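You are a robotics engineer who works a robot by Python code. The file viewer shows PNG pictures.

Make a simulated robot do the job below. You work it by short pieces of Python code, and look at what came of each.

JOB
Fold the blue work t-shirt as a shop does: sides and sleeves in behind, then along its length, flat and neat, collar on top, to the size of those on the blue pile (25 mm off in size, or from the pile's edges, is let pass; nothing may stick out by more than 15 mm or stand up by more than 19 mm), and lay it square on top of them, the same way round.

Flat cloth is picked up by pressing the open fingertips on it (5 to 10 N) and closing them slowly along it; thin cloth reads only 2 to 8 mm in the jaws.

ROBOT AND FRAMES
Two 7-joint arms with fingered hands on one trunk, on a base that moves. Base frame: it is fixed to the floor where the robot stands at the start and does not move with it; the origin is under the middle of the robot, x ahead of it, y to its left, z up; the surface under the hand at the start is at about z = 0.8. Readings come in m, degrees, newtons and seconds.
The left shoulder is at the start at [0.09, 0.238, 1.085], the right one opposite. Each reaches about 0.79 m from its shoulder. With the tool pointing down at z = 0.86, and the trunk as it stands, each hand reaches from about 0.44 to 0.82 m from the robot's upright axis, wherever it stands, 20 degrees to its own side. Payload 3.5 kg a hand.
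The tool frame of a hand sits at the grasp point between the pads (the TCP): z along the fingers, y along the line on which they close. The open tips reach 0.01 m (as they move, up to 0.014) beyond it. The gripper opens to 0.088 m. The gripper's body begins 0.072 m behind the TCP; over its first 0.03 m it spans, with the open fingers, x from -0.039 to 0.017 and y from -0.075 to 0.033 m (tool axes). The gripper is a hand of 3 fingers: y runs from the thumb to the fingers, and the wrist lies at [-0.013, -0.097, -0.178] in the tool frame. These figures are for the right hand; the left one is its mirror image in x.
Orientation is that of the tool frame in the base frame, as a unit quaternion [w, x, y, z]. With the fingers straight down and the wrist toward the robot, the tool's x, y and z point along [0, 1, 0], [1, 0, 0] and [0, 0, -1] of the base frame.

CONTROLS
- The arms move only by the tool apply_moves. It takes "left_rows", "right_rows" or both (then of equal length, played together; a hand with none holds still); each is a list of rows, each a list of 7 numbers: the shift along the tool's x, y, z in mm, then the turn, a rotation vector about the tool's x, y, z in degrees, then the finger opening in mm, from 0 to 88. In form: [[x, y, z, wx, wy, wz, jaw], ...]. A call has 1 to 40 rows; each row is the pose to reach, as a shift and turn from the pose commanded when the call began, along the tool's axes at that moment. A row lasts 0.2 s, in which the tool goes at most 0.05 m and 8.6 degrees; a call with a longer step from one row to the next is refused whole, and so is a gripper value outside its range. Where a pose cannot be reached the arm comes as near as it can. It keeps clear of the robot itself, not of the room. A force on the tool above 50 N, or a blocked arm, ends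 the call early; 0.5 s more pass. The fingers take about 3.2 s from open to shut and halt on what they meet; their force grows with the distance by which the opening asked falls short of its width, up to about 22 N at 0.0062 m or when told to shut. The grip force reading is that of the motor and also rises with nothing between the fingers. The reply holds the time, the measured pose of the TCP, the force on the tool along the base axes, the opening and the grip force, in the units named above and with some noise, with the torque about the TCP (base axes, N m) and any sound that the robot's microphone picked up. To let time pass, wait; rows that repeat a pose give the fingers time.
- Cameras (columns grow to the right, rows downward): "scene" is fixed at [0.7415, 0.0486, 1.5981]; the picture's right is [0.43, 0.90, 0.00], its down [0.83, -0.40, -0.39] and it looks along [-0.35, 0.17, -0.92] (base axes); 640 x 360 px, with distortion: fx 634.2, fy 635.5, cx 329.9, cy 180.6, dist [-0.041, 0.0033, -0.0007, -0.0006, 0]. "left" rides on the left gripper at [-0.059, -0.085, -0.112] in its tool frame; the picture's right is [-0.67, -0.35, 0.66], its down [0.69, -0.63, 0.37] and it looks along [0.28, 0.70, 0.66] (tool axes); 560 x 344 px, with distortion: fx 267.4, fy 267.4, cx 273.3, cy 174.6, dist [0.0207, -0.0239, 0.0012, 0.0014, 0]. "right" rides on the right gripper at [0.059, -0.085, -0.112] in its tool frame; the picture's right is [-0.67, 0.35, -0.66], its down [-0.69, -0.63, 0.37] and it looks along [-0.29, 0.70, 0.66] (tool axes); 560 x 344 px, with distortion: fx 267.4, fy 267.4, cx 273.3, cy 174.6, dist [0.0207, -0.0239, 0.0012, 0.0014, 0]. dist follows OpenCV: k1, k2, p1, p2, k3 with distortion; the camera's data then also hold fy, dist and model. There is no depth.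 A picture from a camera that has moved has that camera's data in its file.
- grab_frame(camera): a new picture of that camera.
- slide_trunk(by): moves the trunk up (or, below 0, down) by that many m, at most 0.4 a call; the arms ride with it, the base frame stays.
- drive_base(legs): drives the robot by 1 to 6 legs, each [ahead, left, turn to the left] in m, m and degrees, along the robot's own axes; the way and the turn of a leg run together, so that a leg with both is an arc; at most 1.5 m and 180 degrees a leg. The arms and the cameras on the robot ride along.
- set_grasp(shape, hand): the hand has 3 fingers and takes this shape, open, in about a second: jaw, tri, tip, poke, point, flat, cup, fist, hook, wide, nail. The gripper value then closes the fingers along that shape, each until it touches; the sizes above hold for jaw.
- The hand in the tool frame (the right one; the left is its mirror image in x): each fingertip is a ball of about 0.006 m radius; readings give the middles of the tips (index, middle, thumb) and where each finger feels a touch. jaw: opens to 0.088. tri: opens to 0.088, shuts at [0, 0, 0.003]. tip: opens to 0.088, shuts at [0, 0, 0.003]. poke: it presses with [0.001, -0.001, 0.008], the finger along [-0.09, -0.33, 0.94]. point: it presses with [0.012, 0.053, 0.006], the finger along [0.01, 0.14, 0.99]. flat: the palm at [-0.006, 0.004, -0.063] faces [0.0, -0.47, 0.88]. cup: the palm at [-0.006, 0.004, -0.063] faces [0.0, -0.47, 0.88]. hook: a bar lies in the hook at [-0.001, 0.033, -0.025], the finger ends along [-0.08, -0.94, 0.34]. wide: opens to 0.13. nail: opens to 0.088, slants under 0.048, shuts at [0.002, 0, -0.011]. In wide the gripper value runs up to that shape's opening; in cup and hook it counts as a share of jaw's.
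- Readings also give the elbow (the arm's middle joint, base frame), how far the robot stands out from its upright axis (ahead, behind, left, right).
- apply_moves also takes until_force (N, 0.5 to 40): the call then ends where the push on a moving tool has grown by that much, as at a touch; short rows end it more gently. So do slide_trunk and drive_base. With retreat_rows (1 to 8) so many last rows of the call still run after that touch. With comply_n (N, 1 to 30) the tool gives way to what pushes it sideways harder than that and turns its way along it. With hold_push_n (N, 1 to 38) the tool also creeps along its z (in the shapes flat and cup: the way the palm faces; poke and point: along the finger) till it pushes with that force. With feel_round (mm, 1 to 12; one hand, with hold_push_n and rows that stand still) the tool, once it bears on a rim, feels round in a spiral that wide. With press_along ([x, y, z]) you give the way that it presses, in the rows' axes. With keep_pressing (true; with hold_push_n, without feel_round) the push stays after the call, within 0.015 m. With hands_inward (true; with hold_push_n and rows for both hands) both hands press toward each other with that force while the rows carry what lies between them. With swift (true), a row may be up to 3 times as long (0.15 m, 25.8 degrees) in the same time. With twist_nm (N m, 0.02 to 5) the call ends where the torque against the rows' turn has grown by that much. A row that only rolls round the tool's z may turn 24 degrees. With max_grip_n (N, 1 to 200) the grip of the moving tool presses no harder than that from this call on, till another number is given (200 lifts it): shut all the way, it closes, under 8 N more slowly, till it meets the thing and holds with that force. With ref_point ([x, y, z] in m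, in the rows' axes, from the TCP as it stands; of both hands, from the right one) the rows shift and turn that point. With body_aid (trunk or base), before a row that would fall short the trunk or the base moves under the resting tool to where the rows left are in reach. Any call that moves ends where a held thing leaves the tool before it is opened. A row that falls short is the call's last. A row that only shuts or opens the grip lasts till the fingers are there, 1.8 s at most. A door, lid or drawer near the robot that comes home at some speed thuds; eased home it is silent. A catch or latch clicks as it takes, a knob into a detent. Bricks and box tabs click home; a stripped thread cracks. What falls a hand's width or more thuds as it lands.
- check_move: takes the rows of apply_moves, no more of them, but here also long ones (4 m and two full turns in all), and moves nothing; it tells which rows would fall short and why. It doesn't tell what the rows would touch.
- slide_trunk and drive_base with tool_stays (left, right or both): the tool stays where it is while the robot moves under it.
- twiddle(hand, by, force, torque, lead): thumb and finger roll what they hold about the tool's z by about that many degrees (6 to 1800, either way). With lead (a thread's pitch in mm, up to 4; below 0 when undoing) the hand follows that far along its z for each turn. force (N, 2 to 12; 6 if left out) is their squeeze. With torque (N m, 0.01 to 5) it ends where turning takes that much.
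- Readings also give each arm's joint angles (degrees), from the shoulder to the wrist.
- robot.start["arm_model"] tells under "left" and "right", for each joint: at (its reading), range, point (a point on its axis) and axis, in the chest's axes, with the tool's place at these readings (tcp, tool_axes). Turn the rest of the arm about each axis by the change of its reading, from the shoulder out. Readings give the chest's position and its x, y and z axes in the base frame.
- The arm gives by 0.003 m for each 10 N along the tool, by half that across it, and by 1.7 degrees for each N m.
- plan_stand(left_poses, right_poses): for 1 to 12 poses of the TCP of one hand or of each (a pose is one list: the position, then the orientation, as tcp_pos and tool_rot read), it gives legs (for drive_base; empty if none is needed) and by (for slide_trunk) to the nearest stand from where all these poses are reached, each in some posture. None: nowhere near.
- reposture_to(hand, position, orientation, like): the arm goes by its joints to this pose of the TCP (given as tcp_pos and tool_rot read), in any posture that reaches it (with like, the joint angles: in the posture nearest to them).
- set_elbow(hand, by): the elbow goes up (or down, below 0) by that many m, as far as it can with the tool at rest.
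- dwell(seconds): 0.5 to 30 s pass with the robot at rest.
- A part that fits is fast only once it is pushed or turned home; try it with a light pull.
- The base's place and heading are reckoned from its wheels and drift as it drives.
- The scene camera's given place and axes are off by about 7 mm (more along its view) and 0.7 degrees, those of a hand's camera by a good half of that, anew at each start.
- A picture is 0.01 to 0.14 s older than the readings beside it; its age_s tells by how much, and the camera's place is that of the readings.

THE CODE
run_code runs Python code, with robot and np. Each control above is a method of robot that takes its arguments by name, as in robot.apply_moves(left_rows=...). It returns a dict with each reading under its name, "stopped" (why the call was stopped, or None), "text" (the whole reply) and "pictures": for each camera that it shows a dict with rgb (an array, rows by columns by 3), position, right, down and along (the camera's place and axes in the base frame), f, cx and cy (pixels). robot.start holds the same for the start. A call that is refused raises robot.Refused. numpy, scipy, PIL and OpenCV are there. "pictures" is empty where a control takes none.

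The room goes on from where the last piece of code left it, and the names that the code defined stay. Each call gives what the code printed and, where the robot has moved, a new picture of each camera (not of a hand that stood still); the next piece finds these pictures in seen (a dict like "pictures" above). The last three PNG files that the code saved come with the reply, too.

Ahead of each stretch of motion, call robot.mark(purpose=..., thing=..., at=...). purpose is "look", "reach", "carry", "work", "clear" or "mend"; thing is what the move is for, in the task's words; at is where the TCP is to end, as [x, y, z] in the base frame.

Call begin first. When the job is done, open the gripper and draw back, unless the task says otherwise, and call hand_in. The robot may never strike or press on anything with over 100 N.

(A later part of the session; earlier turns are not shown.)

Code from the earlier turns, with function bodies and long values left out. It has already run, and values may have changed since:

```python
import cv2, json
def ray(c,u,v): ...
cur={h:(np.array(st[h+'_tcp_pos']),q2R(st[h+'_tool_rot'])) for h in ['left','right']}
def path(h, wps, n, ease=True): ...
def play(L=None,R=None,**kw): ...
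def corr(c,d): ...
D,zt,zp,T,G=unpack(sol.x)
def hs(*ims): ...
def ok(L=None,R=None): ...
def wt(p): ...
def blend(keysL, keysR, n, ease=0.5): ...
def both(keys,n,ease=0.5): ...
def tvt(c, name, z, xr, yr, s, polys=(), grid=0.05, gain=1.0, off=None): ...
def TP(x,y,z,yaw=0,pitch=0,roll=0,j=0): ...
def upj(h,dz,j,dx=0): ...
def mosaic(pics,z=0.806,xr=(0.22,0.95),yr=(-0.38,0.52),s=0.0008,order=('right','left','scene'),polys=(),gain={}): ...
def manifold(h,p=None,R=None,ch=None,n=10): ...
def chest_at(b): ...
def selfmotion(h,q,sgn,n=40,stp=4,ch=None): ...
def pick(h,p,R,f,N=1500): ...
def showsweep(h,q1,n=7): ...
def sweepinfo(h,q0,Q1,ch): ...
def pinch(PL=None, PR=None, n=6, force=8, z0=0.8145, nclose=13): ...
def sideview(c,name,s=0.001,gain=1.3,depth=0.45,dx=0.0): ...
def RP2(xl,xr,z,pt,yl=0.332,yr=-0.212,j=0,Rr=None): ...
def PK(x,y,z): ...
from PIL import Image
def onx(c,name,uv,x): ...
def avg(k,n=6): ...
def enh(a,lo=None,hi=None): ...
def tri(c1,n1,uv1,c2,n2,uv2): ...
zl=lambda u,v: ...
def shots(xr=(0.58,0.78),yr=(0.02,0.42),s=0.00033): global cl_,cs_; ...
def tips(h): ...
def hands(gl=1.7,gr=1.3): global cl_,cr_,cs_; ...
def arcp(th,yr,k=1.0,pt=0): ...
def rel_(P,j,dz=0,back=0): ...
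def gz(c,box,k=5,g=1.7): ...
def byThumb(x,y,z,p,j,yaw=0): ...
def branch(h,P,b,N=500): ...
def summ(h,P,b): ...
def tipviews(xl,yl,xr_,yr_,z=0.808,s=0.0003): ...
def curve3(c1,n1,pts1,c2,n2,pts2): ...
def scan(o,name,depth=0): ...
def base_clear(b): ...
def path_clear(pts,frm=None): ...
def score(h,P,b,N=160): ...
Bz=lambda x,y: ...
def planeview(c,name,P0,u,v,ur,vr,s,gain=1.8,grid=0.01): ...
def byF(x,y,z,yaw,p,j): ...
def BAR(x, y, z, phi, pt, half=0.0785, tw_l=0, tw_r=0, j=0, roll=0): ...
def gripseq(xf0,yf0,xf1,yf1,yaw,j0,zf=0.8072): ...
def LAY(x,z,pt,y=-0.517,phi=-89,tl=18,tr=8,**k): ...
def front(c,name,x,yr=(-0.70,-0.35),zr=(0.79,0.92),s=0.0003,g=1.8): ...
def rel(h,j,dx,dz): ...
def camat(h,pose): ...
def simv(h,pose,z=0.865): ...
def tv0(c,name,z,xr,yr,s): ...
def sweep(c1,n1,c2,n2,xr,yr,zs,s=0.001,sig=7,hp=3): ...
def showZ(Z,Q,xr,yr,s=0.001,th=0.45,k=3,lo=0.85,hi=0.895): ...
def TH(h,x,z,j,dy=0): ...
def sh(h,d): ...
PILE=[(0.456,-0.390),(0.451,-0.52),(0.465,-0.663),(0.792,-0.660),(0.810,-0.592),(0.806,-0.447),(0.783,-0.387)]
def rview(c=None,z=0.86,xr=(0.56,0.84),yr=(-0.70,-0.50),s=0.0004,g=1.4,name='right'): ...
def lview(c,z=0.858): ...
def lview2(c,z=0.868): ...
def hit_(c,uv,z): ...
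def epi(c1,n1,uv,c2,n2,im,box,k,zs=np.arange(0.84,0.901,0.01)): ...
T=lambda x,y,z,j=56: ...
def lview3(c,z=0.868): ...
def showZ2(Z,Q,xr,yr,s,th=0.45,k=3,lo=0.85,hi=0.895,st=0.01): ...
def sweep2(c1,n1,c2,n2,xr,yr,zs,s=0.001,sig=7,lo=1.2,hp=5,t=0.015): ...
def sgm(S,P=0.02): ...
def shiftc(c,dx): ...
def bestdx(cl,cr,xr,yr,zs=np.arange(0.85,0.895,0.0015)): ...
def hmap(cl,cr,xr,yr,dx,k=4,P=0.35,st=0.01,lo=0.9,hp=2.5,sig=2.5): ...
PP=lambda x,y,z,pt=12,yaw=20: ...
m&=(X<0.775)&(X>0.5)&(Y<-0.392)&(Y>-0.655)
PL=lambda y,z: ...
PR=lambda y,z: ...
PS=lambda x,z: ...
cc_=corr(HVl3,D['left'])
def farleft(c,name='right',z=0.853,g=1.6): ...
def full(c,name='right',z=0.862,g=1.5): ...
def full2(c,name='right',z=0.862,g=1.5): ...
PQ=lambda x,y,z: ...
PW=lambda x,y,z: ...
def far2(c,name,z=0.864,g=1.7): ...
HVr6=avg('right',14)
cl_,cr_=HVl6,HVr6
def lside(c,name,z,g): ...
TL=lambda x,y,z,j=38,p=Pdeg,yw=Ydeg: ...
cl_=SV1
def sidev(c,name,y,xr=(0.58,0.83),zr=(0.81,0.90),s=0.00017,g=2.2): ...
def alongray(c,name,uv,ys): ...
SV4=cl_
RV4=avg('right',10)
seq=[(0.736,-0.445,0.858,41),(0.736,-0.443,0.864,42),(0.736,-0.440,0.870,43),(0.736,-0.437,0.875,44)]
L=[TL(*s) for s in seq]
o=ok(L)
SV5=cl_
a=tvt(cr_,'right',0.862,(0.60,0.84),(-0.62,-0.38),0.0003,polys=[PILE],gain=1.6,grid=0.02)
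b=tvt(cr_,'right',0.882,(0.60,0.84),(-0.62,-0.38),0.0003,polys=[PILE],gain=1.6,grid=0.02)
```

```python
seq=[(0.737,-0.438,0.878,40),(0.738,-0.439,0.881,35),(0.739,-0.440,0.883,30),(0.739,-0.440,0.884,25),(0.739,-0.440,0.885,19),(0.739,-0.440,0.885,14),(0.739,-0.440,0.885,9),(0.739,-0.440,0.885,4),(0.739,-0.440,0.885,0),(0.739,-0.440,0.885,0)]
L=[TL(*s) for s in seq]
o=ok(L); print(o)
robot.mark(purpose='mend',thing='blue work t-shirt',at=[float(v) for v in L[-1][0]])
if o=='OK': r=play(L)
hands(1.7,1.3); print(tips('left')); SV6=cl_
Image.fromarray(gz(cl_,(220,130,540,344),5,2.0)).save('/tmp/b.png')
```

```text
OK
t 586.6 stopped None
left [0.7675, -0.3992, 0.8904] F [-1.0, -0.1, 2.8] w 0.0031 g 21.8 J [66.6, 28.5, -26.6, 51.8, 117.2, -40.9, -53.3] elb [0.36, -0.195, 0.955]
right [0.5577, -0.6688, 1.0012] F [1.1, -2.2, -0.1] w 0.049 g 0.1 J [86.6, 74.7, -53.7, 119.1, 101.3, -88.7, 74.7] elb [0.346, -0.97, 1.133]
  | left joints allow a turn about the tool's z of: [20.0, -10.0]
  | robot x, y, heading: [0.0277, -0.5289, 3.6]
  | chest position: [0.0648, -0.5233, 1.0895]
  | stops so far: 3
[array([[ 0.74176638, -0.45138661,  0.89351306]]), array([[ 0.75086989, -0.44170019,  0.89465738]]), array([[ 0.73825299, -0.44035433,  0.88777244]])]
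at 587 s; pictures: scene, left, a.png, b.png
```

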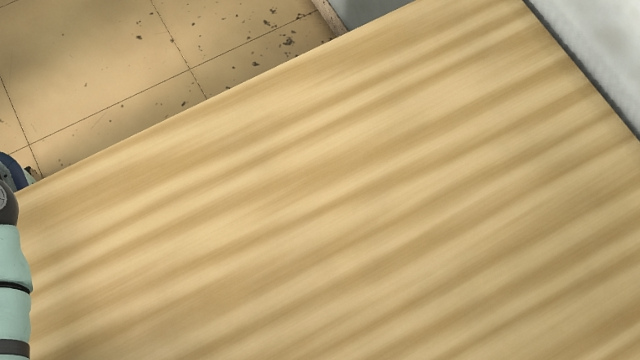

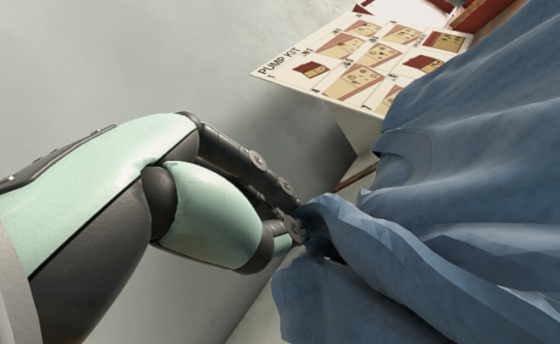

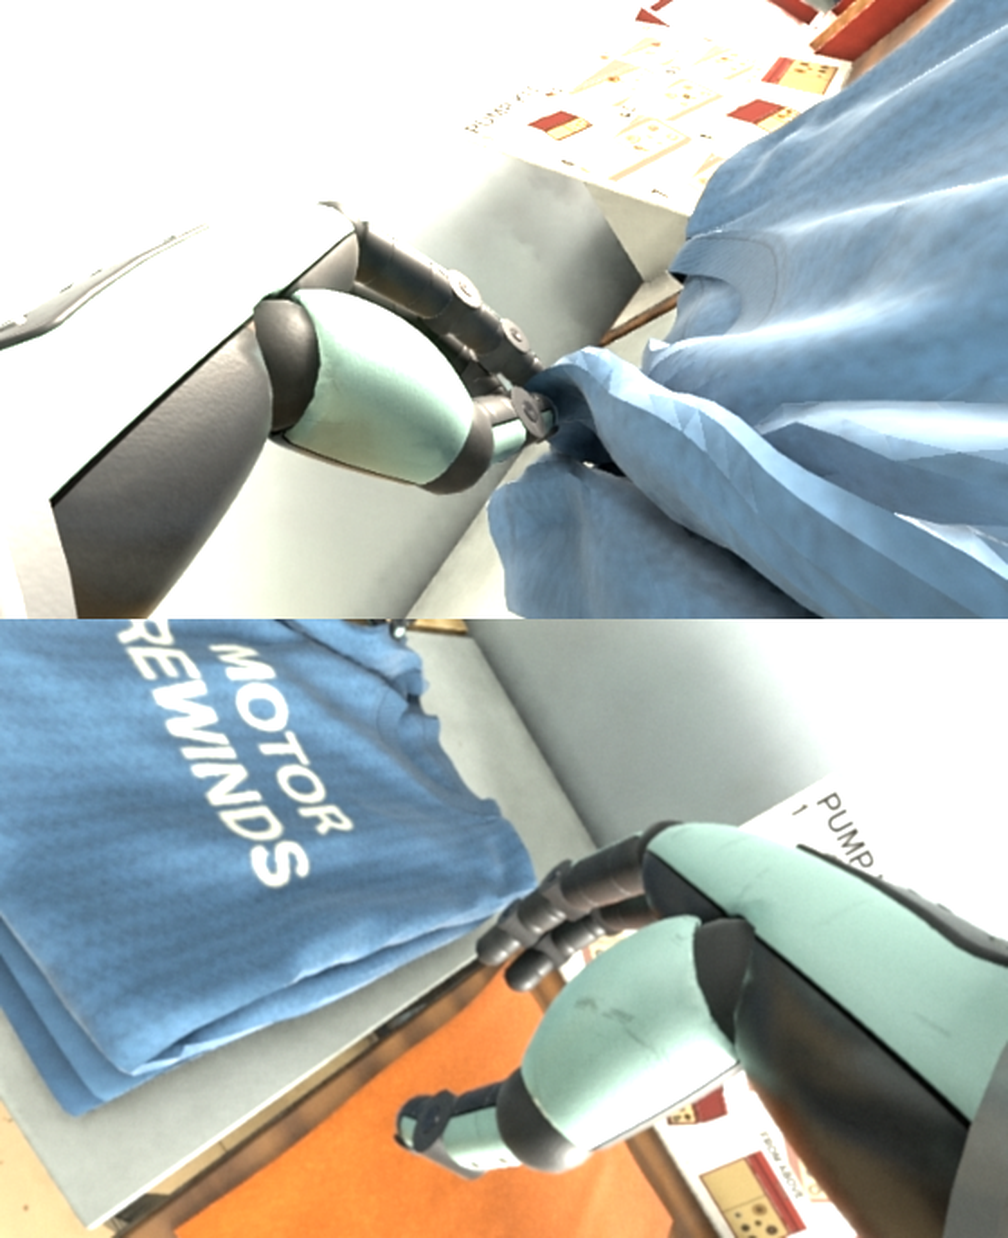

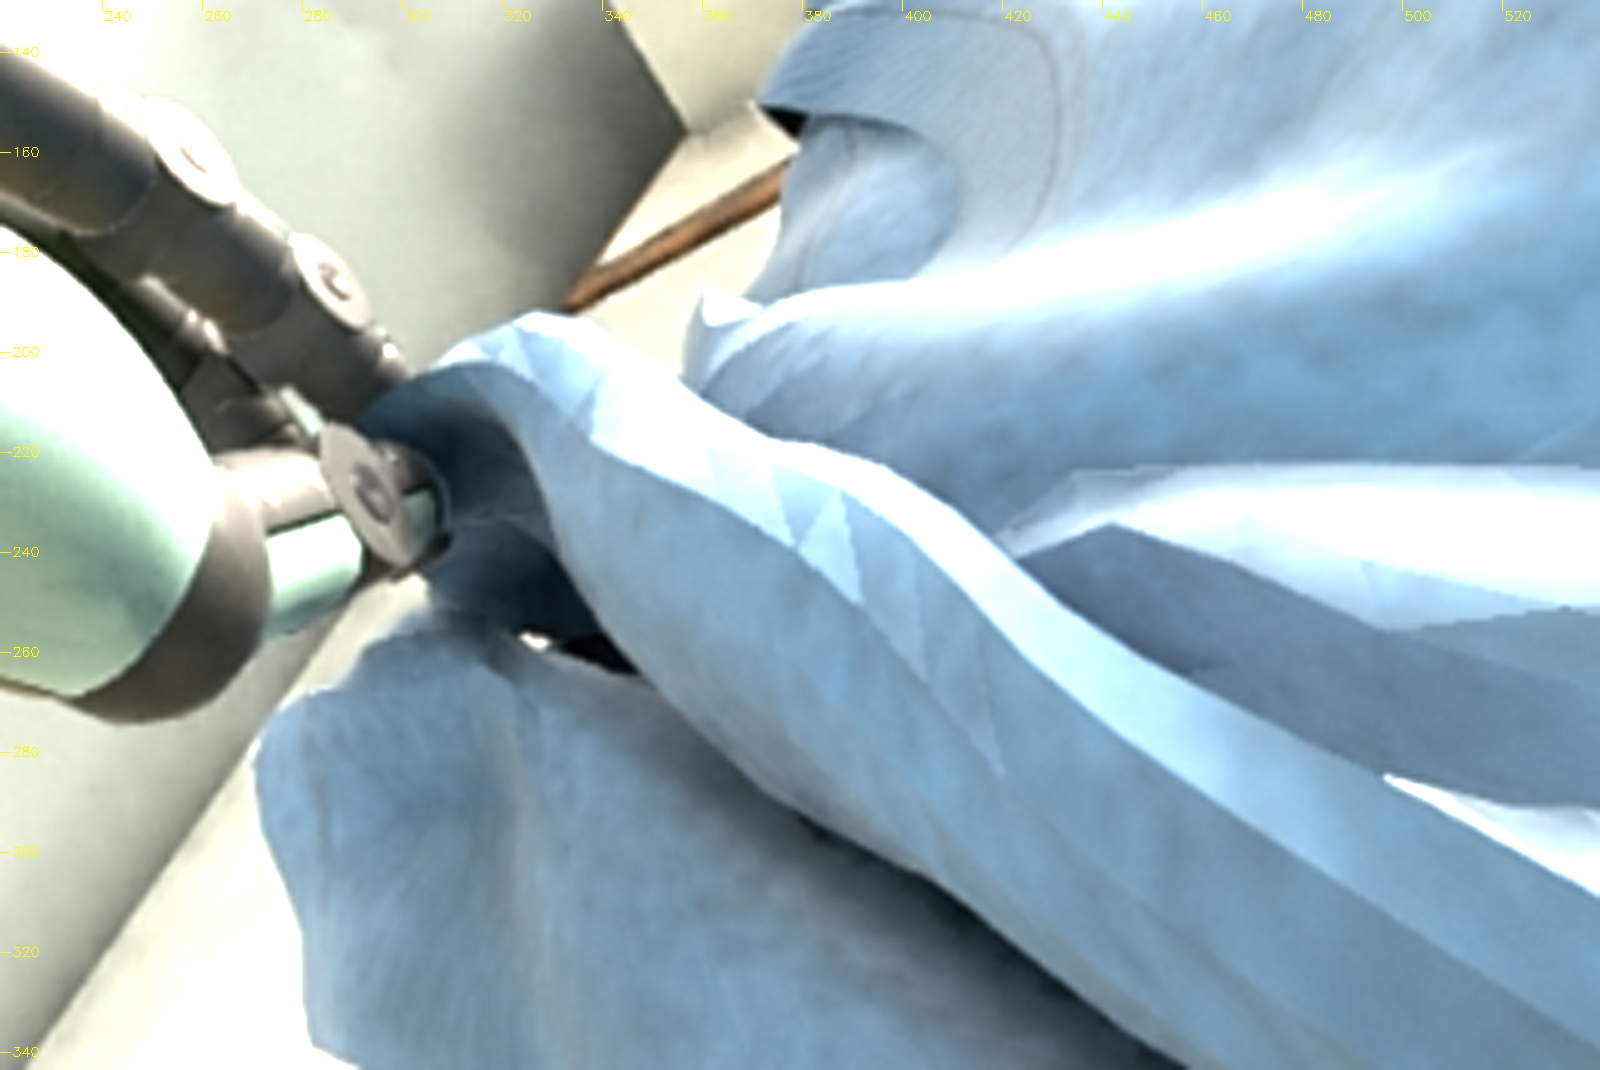

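```python
def atx(c,name,uv,xs):
    c=corr(c,D[name]); d=wt(ray(c,*uv)); o=wt(c['position'])
    return [tuple(map(float,np.round(o+d*(x-o[0])/d[0],3))) for x in xs]
for n,uv in [('a',(282,338)),('b',(279,312)),('c',(271,280)),('d',(278,269)),('e',(290,264)),('f',(303,252)),('g',(330,260)),('h',(322,290))]:
    print(n,atx(SV6,'left',uv,(0.74,0.76,0.775,0.79)))
print(tri(SV6,'left',(280,313),SV5,'left',(280,318)))
Image.fromarray(np.vstack([gz(SV4,(220,230,420,344),5,2.3),gz(SV5,(220,230,420,344),5,2.3),gz(SV6,(220,230,420,344),5,2.3)])).save('/tmp/a.png')
```

```text
a [(0.74, -0.396, 0.863), (0.76, -0.4, 0.854), (0.775, -0.403, 0.847), (0.79, -0.406, 0.84)]
b [(0.74, -0.404, 0.87), (0.76, -0.409, 0.862), (0.775, -0.412, 0.857), (0.79, -0.416, 0.851)]
c [(0.74, -0.412, 0.882), (0.76, -0.418, 0.876), (0.775, -0.422, 0.871), (0.79, -0.427, 0.867)]
d [(0.74, -0.418, 0.882), (0.76, -0.425, 0.876), (0.775, -0.431, 0.872), (0.79, -0.436, 0.867)]
e [(0.74, -0.424, 0.879), (0.76, -0.432, 0.872), (0.775, -0.438, 0.867), (0.79, -0.445, 0.862)]
f [(0.74, -0.434, 0.876), (0.76, -0.444, 0.87), (0.775, -0.451, 0.865), (0.79, -0.458, 0.859)]
g [(0.74, -0.442, 0.862), (0.76, -0.453, 0.852), (0.775, -0.461, 0.846), (0.79, -0.469, 0.839)]
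h [(0.74, -0.426, 0.857), (0.76, -0.435, 0.847), (0.775, -0.441, 0.84), (0.79, -0.447, 0.833)]
(array([ 1.2497, -0.5268,  0.6691]), np.float64(0.0017))
at 587 s; pictures: a.png
```

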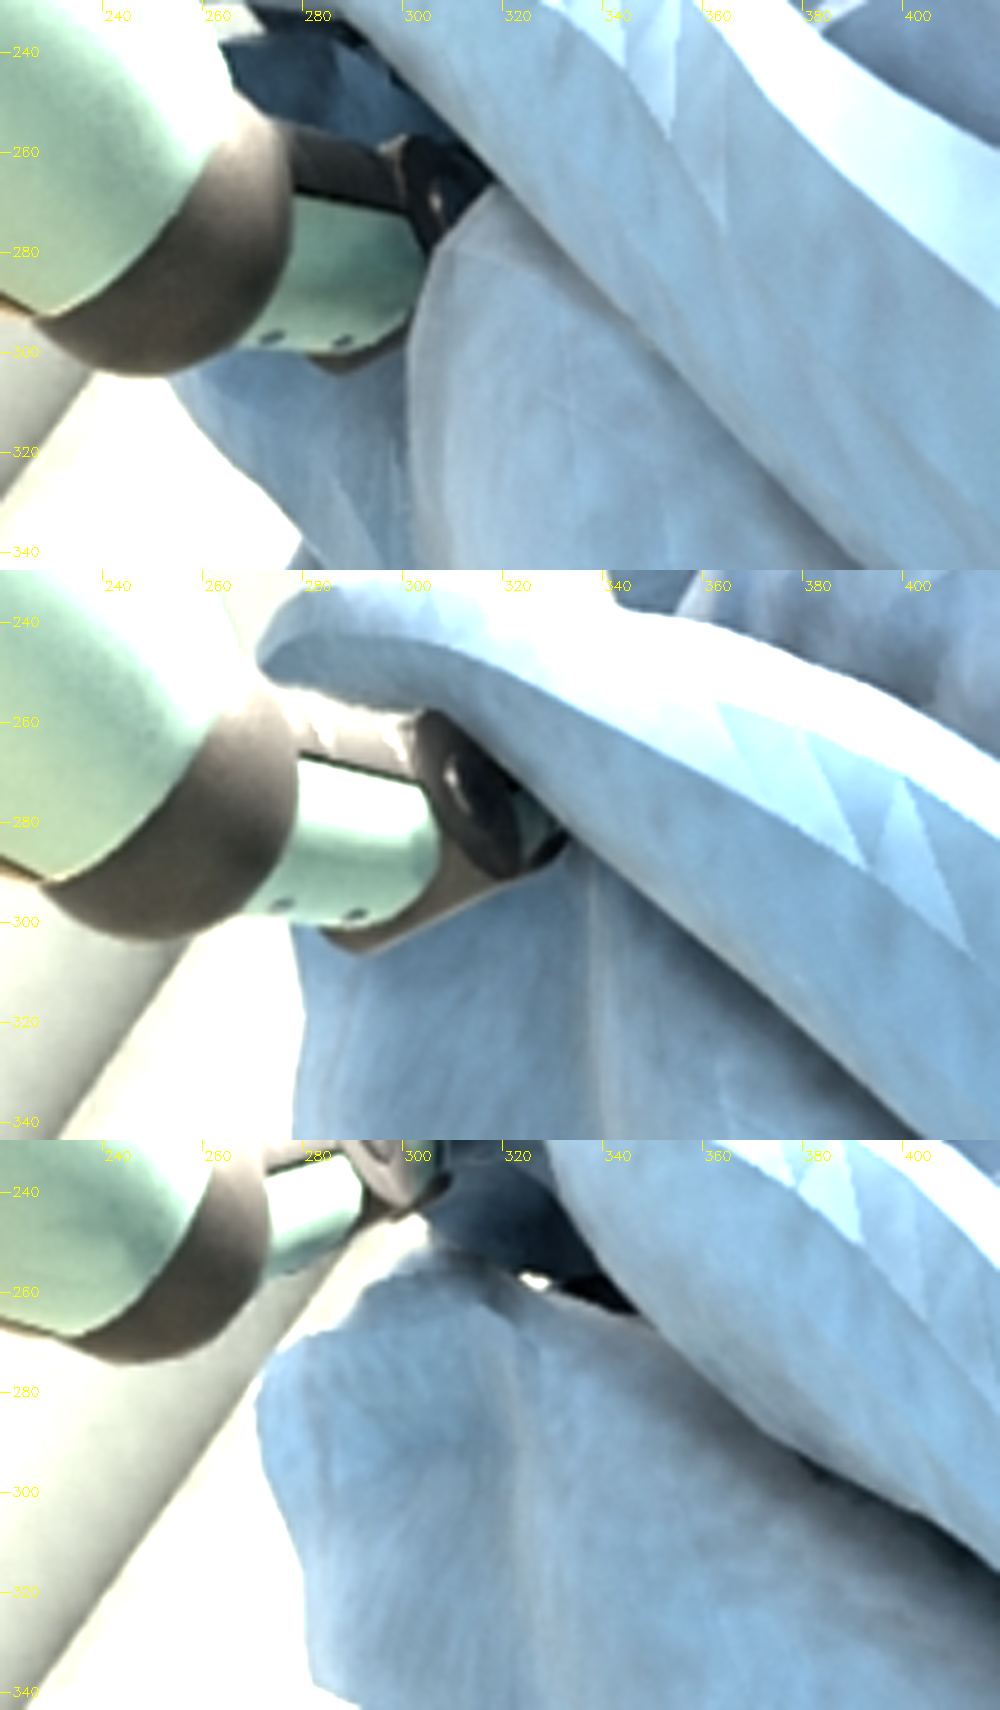

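```python
p0=wt(cur['left'][0]); print(p0)
W=[TP(p0[0]+0.002,p0[1]+0.006,0.904,-49,42,0,0),TP(p0[0]+0.006,p0[1]+0.022,0.909,-47,42,0,0),TP(p0[0]+0.011,p0[1]+0.040,0.901,-45,42,0,0)]
L=path('left',W,8); o=ok(L); print(o)
robot.mark(purpose='mend',thing='blue work t-shirt',at=[float(v) for v in L[-1][0]])
if o=='OK': r=play(L)
hands(1.7,1.3); SV7=cl_
Image.fromarray(gz(cl_,(220,130,540,344),5,2.0)).save('/tmp/b.png')
a=tvt(RV4,'right',0.865,(0.50,0.84),(-0.70,-0.38),0.0004,polys=[PILE],gain=1.6,grid=0.02)
b=tvt(cr_,'right',0.865,(0.50,0.84),(-0.70,-0.38),0.0004,polys=[PILE],gain=1.6,grid=0.02)
Image.fromarray(np.hstack([a,b])).save('/tmp/c.png')
```

```text
[ 0.74081462 -0.44216258  0.89157878]
OK
t 588.6 stopped None
left [0.7762, -0.3591, 0.8997] F [-1.1, -1.0, 3.2] w 0.0014 g 22.0 J [65.8, 32.3, -26.4, 53.8, 114.2, -38.0, -49.5] elb [0.355, -0.175, 0.959]
right [0.5577, -0.6687, 1.0012] F [1.0, -1.9, -0.2] w 0.049 g 0.0 J [86.6, 74.7, -53.7, 119.1, 101.3, -88.7, 74.6] elb [0.346, -0.97, 1.133]
  | left joints allow a turn about the tool's z of: [20.0, -10.0]
  | robot x, y, heading: [0.0277, -0.5289, 3.6]
  | chest position: [0.0648, -0.5232, 1.0895]
  | stops so far: 3
at 589 s; pictures: scene, left, a.png, b.png, c.png
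```

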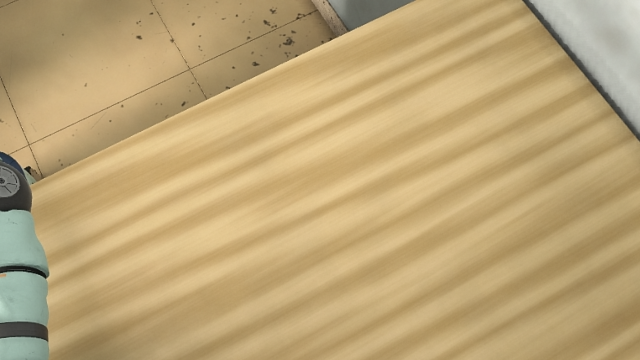

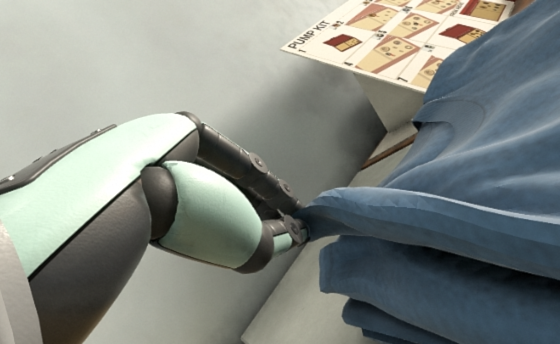

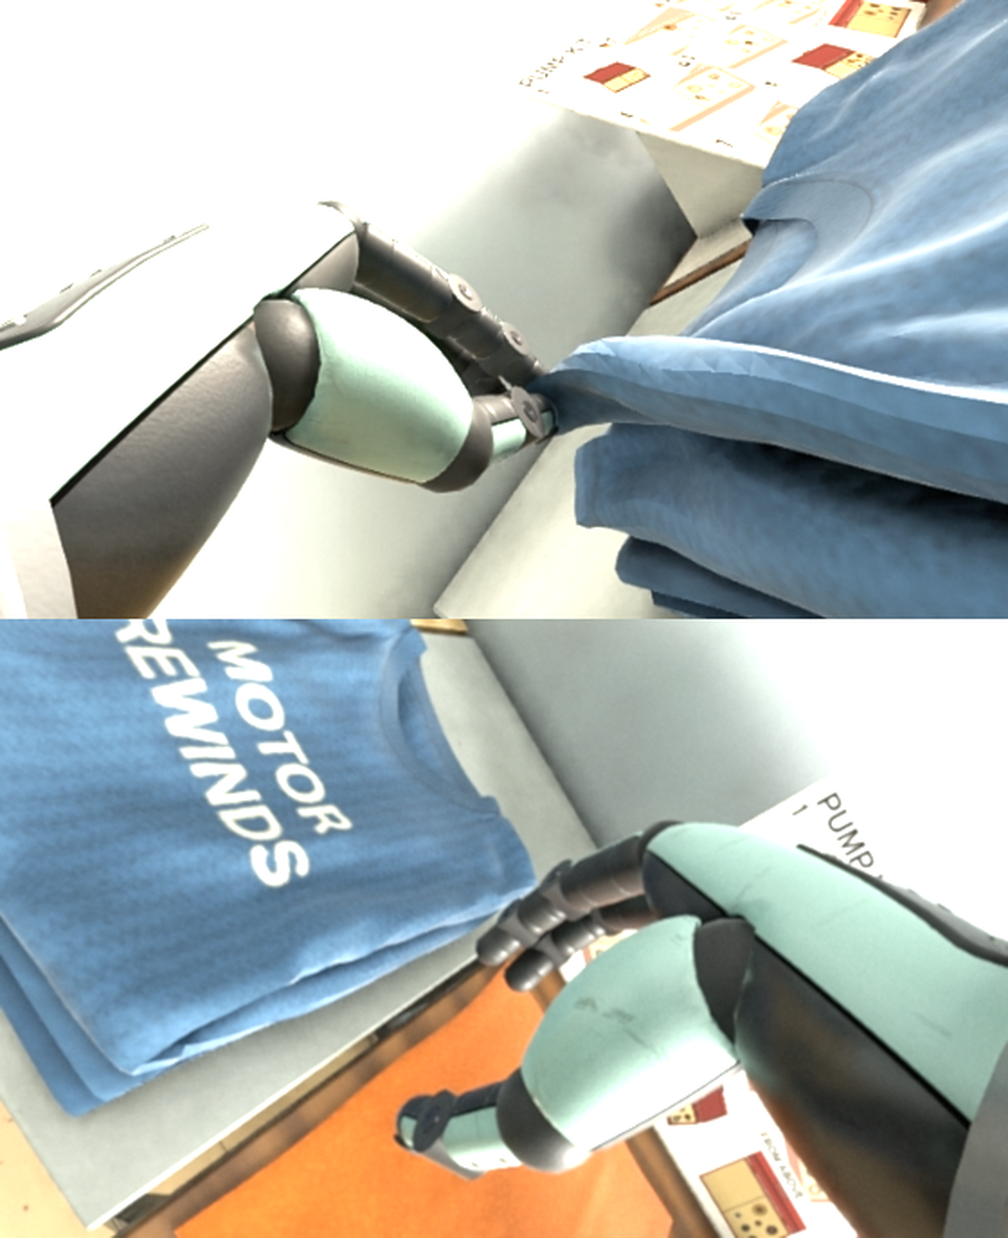

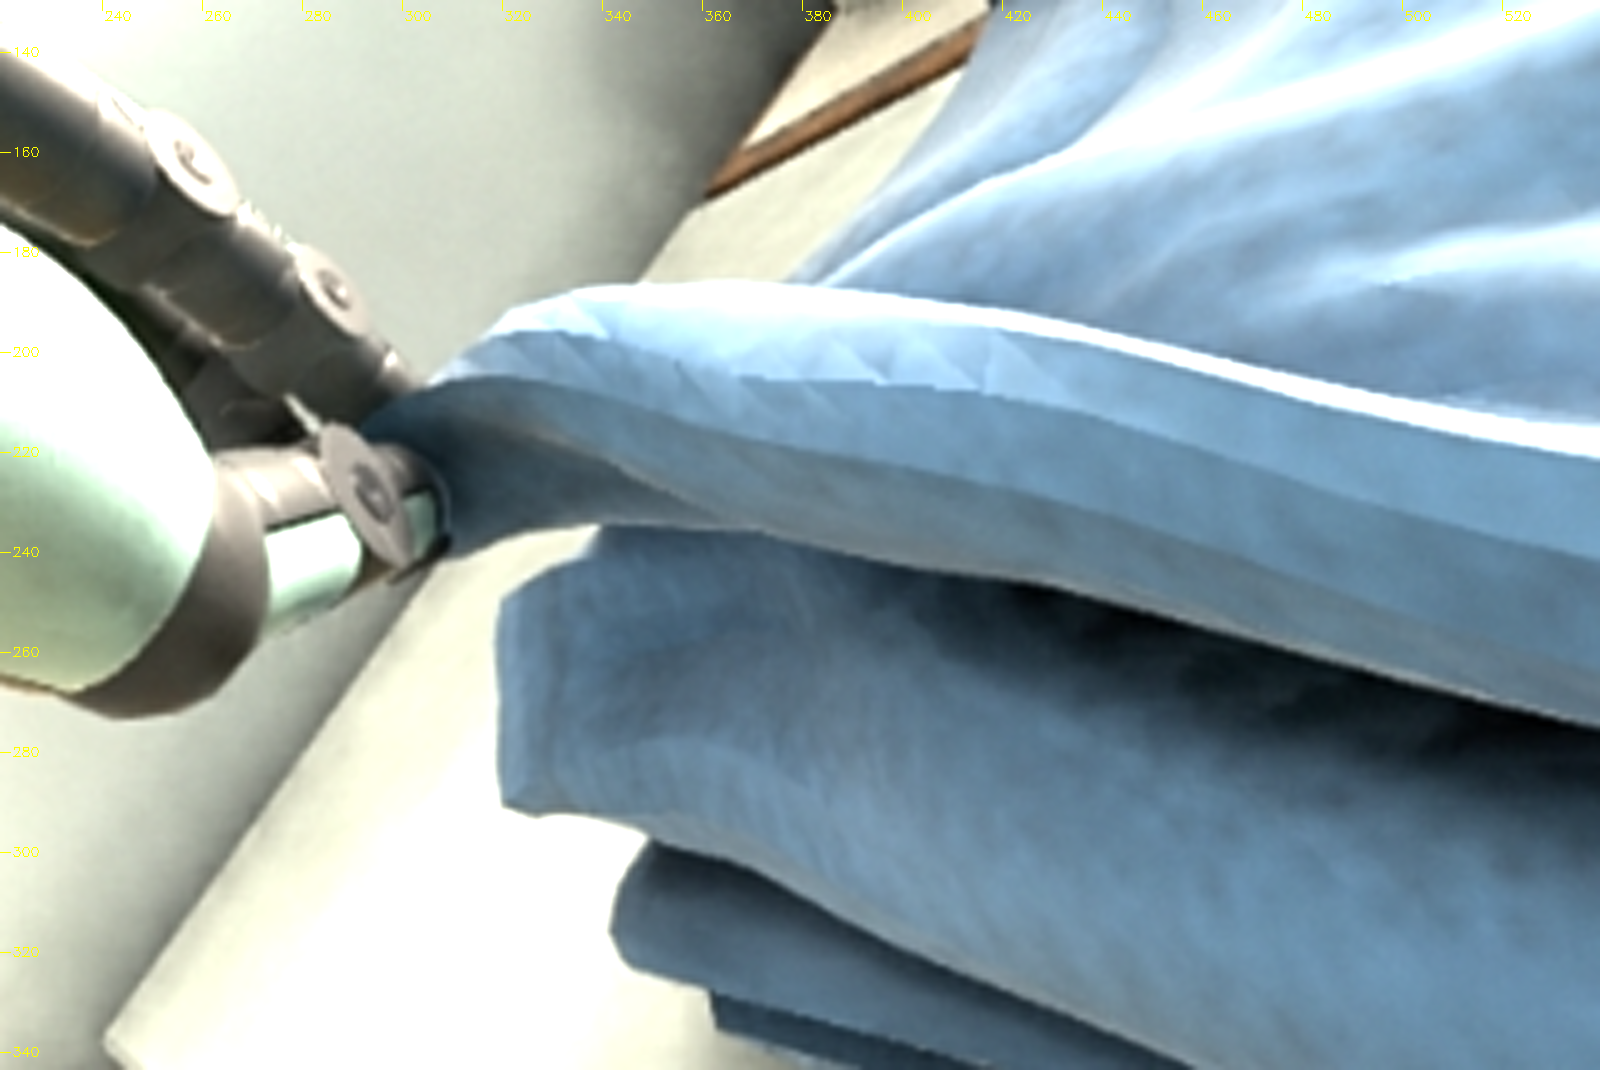

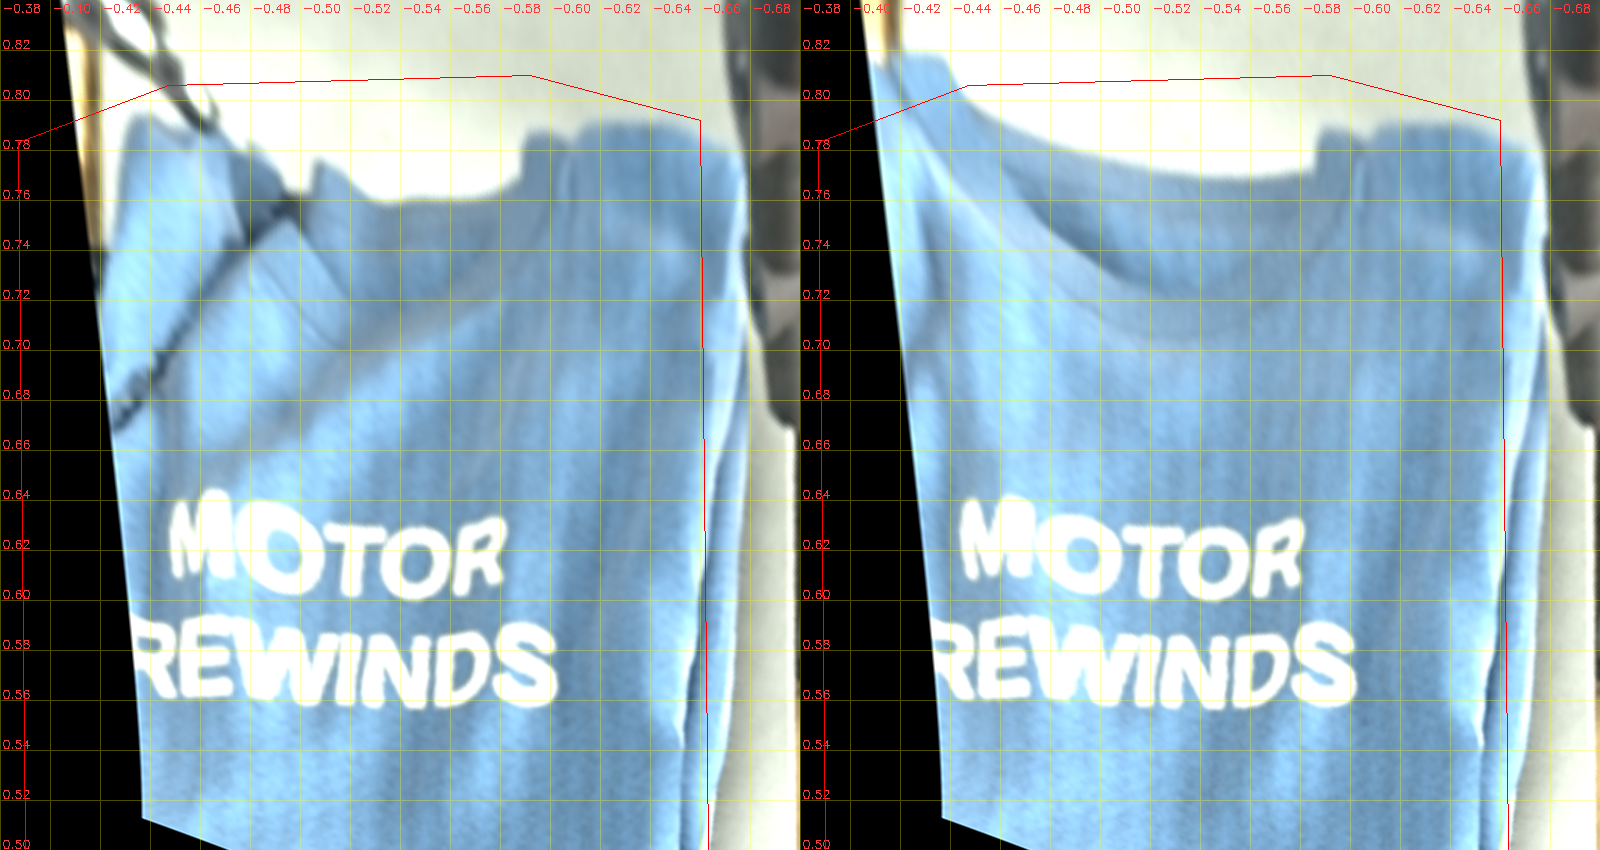

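```python
RV7=avg('right',12)
def nr(c,z): return tvt(c,'right',z,(0.42,0.84),(-0.74,-0.50),0.0005,polys=[PILE],gain=1.5,grid=0.02)
Image.fromarray(np.hstack([nr(HVr6,0.83),nr(RV7,0.83),nr(HVr6,0.865),nr(RV7,0.865)])).save('/tmp/a.png')
Image.fromarray(np.hstack([gz(HVr6,(0,170,130,344),6,1.6),gz(RV7,(0,170,130,344),6,1.6)])).save('/tmp/b.png')
```

```text
at 589 s; pictures: a.png, b.png
```

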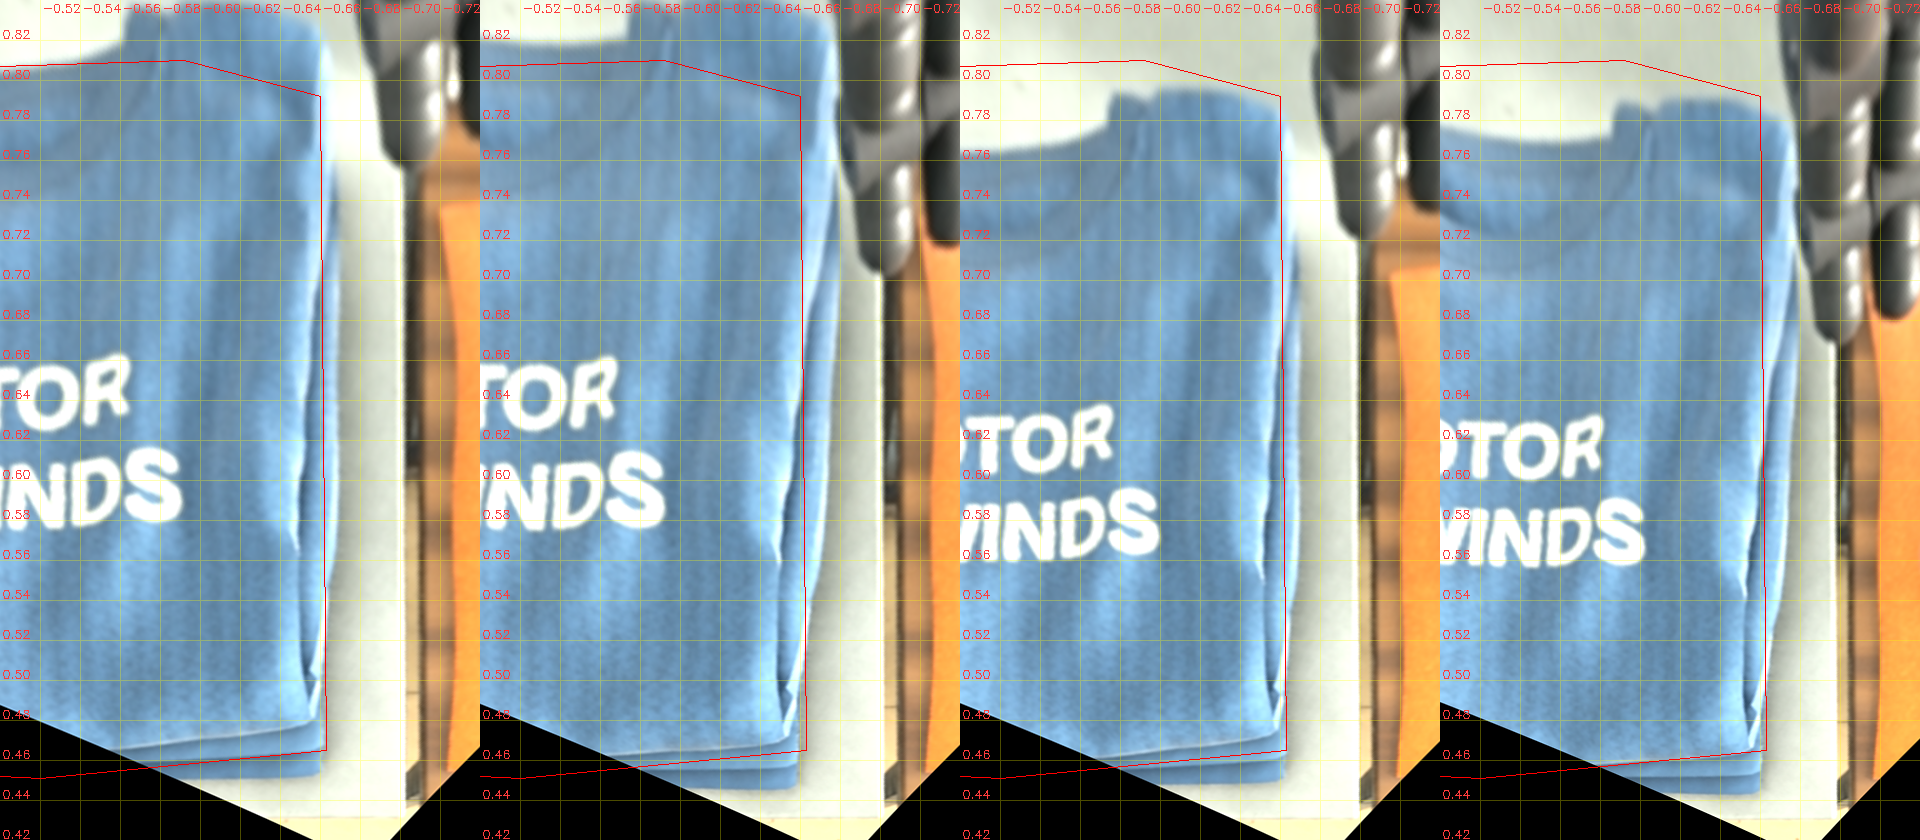

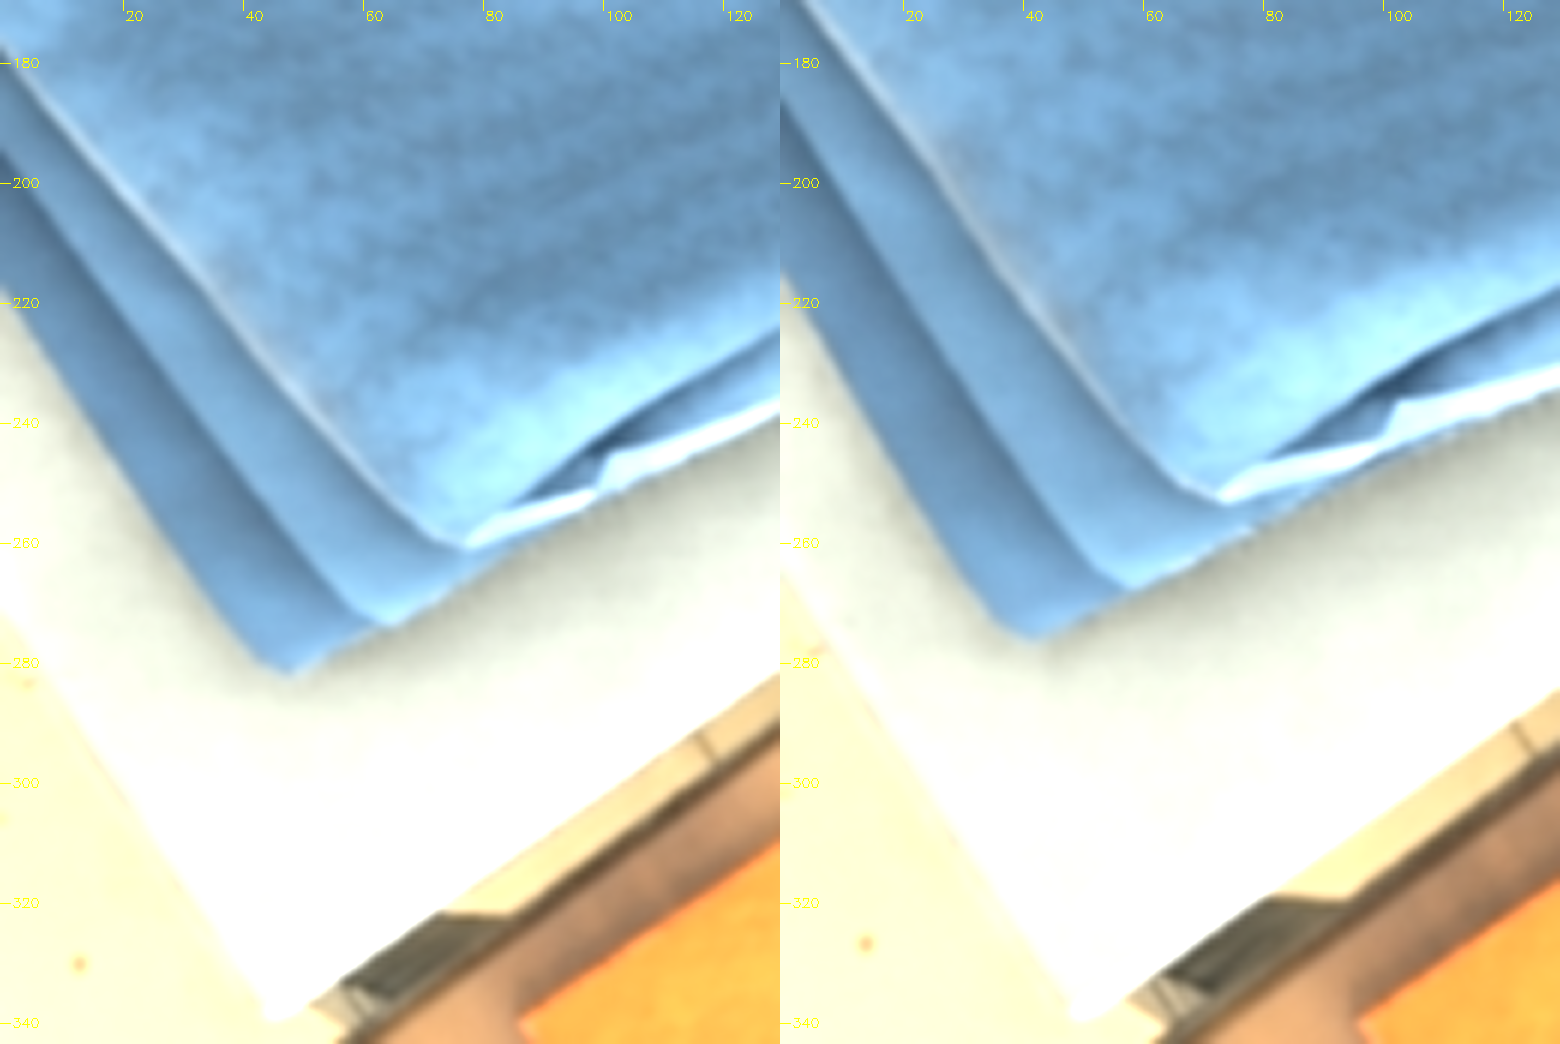

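```python
def gtop(c,z=0.863,xr=(0.50,0.72),yr=(-0.64,-0.48),s=0.0005):
    im=tvt(c,'right',z,xr,yr,s,grid=10); g=cv2.cvtColor(im,cv2.COLOR_RGB2GRAY).astype(np.float32); return g
g1,g2=gtop(HVr6),gtop(RV7)
M=np.eye(2,3,dtype=np.float32)
m=np.zeros(g1.shape,np.uint8); m[25:-10,25:-10]=1
cc_,M=cv2.findTransformECC(cv2.GaussianBlur(g1,(0,0),2),cv2.GaussianBlur(g2,(0,0),2),M,cv2.MOTION_EUCLIDEAN,(3,200,1e-6),m,1)
print(cc_,M,np.degrees(np.arctan2(M[1,0],M[0,0])))
def mv(p):
    u=np.array([(-0.48-p[1])/0.0005,(0.72-p[0])/0.0005,1]); v=M@u; return (round(0.72-v[1]*0.0005,4),round(-0.48-v[0]*0.0005,4))
print([tuple(map(float,mv(p))) for p in PILE])
for n,a,b in [('hem corner',(283,338),(321,291)),('arch top',(274,272),(321,249)),('arch2',(303,253),(340,235))]:
    print(n,tri(SV6,'left',a,SV7,'left',b))
print(atx(SV7,'left',(342,315),(0.77,0.78,0.79)), atx(SV7,'left',(400,312),(0.72,0.735,0.75)))
print(tips('left'))
```

```text
Traceback (most recent call last):
  File "code281", line 4, in <module>
    g1,g2=gtop(HVr6),gtop(RV7)
          ~~~~^^^^^^
  File "code281", line 3, in gtop
    im=tvt(c,'right',z,xr,yr,s,grid=10); g=cv2.cvtColor(im,cv2.COLOR_RGB2GRAY).astype(np.float32); return g
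                                           ~~~~~~~~~~~~^^^^^^^^^^^^^^^^^^^^^^^
cv2.error: OpenCV(4.12.0) /io/opencv/modules/imgproc/src/color.simd_helpers.hpp:94: error: (-2:Unspecified error) in function 'cv::impl::{anonymous}::CvtHelper<VScn, VDcn, VDepth, sizePolicy>::CvtHelper(cv::InputArray, cv::OutputArray, int) [with VScn = cv::impl::{anonymous}::Set<3, 4>; VDcn = cv::impl::{anonymous}::Set<1>; VDepth = cv::impl::{anonymous}::Set<0, 2, 5>; cv::impl::{anonymous}::SizePolicy sizePolicy = cv::impl::<unnamed>::NONE; cv::InputArray = const cv::_InputArray&; cv::OutputArray = const cv::_OutputArray&]'
> Unsupported depth of input image:
>     'VDepth::contains(depth)'
> where
>     'depth' is 6 (CV_64F)
at 589 s; pictures: none, as the robot has not moved
```

```python
def gtop(c,z=0.863,xr=(0.50,0.72),yr=(-0.64,-0.48),s=0.0005):
    im=tvt(c,'right',z,xr,yr,s,grid=10); return cv2.cvtColor(im.astype(np.float32),cv2.COLOR_RGB2GRAY)
g1,g2=gtop(HVr6),gtop(RV7)
M=np.eye(2,3,dtype=np.float32)
m=np.zeros(g1.shape,np.uint8); m[25:-10,25:-10]=1
cc_,M=cv2.findTransformECC(cv2.GaussianBlur(g1,(0,0),2),cv2.GaussianBlur(g2,(0,0),2),M,cv2.MOTION_EUCLIDEAN,(3,200,1e-6),m,1)
print(cc_,M,np.degrees(np.arctan2(M[1,0],M[0,0])))
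def mv(p):
    u=np.array([(-0.48-p[1])/0.0005,(0.72-p[0])/0.0005,1]); v=M@u; return (round(0.72-v[1]*0.0005,4),round(-0.48-v[0]*0.0005,4))
print([tuple(map(float,mv(p))) for p in PILE])
for n,a,b in [('hem corner',(283,338),(321,291)),('arch top',(274,272),(321,249)),('arch2',(303,253),(340,235))]:
    print(n,tri(SV6,'left',a,SV7,'left',b))
print(atx(SV7,'left',(342,315),(0.77,0.78,0.79)), atx(SV7,'left',(400,312),(0.72,0.735,0.75)))
print(tips('left'))
```

```text
0.9943528070070319 [[ 0.9987736  -0.04951087 20.85474   ]
 [ 0.04951087  0.9987736   0.9705474 ]] 2.8379242
[(0.4603, -0.3875), (0.4489, -0.5171), (0.4558, -0.6606), (0.7825, -0.6738), (0.8039, -0.6067), (0.807, -0.4617), (0.787, -0.4007)]
hem corner (array([ 0.8535, -0.4183,  0.8143]), np.float64(0.0063))
arch top (array([ 0.8301, -0.442 ,  0.8526]), np.float64(0.0116))
arch2 (array([ 0.8954, -0.5026,  0.8183]), np.float64(0.0144))
[(0.77, -0.391, 0.839), (0.78, -0.394, 0.833), (0.79, -0.397, 0.827)] [(0.72, -0.394, 0.846), (0.735, -0.401, 0.834), (0.75, -0.409, 0.822)]
[array([[ 0.75430153, -0.41143772,  0.90297159]]), array([[ 0.76179133, -0.40082558,  0.9040786 ]]), array([[ 0.74910514, -0.40058447,  0.89719366]])]
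at 589 s; pictures: none, as the robot has not moved
```

```python
PILE0=list(PILE); PILE=[tuple(map(float,mv(p))) for p in PILE0]
p0=wt(cur['left'][0]); print(p0)
W=[TP(p0[0]+0.010,p0[1]+0.001,0.897,-44,42,0,0),TP(p0[0]+0.017,p0[1]+0.001,0.888,-43,42,0,0),TP(p0[0]+0.018,p0[1]+0.001,0.878,-43,42,0,0)]
L=path('left',W,7); o=ok(L); print(o)
robot.mark(purpose='mend',thing='blue work t-shirt',at=[float(v) for v in L[-1][0]])
if o=='OK': r=play(L)
hands(1.7,1.3); SV8=cl_
Image.fromarray(gz(cl_,(220,130,540,344),5,2.0)).save('/tmp/b.png')
a=tvt(RV7,'right',0.868,(0.50,0.84),(-0.70,-0.38),0.0004,polys=[PILE],gain=1.6,grid=0.02)
b=tvt(cr_,'right',0.868,(0.50,0.84),(-0.70,-0.38),0.0004,polys=[PILE],gain=1.6,grid=0.02)
Image.fromarray(np.hstack([a,b])).save('/tmp/c.png')
```

```text
[ 0.75181462 -0.40216258  0.901     ]
OK
t 590.2 stopped None
left [0.7938, -0.3564, 0.877] F [-2.8, -0.5, 4.1] w 0.0014 g 21.7 J [67.7, 27.0, -21.8, 43.1, 116.8, -39.1, -59.4] elb [0.364, -0.201, 0.958]
right [0.5577, -0.6688, 1.0012] F [1.1, -1.8, 0.0] w 0.049 g 0.1 J [86.6, 74.7, -53.7, 119.1, 101.3, -88.7, 74.7] elb [0.346, -0.97, 1.133]
  | left joints allow a turn about the tool's z of: [10.0, -10.0]
  | robot x, y, heading: [0.0277, -0.5289, 3.6]
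  | chest position: [0.0648, -0.5233, 1.0895]
  | stops so far: 3
at 590 s; pictures: scene, left, a.png, b.png, c.png
```

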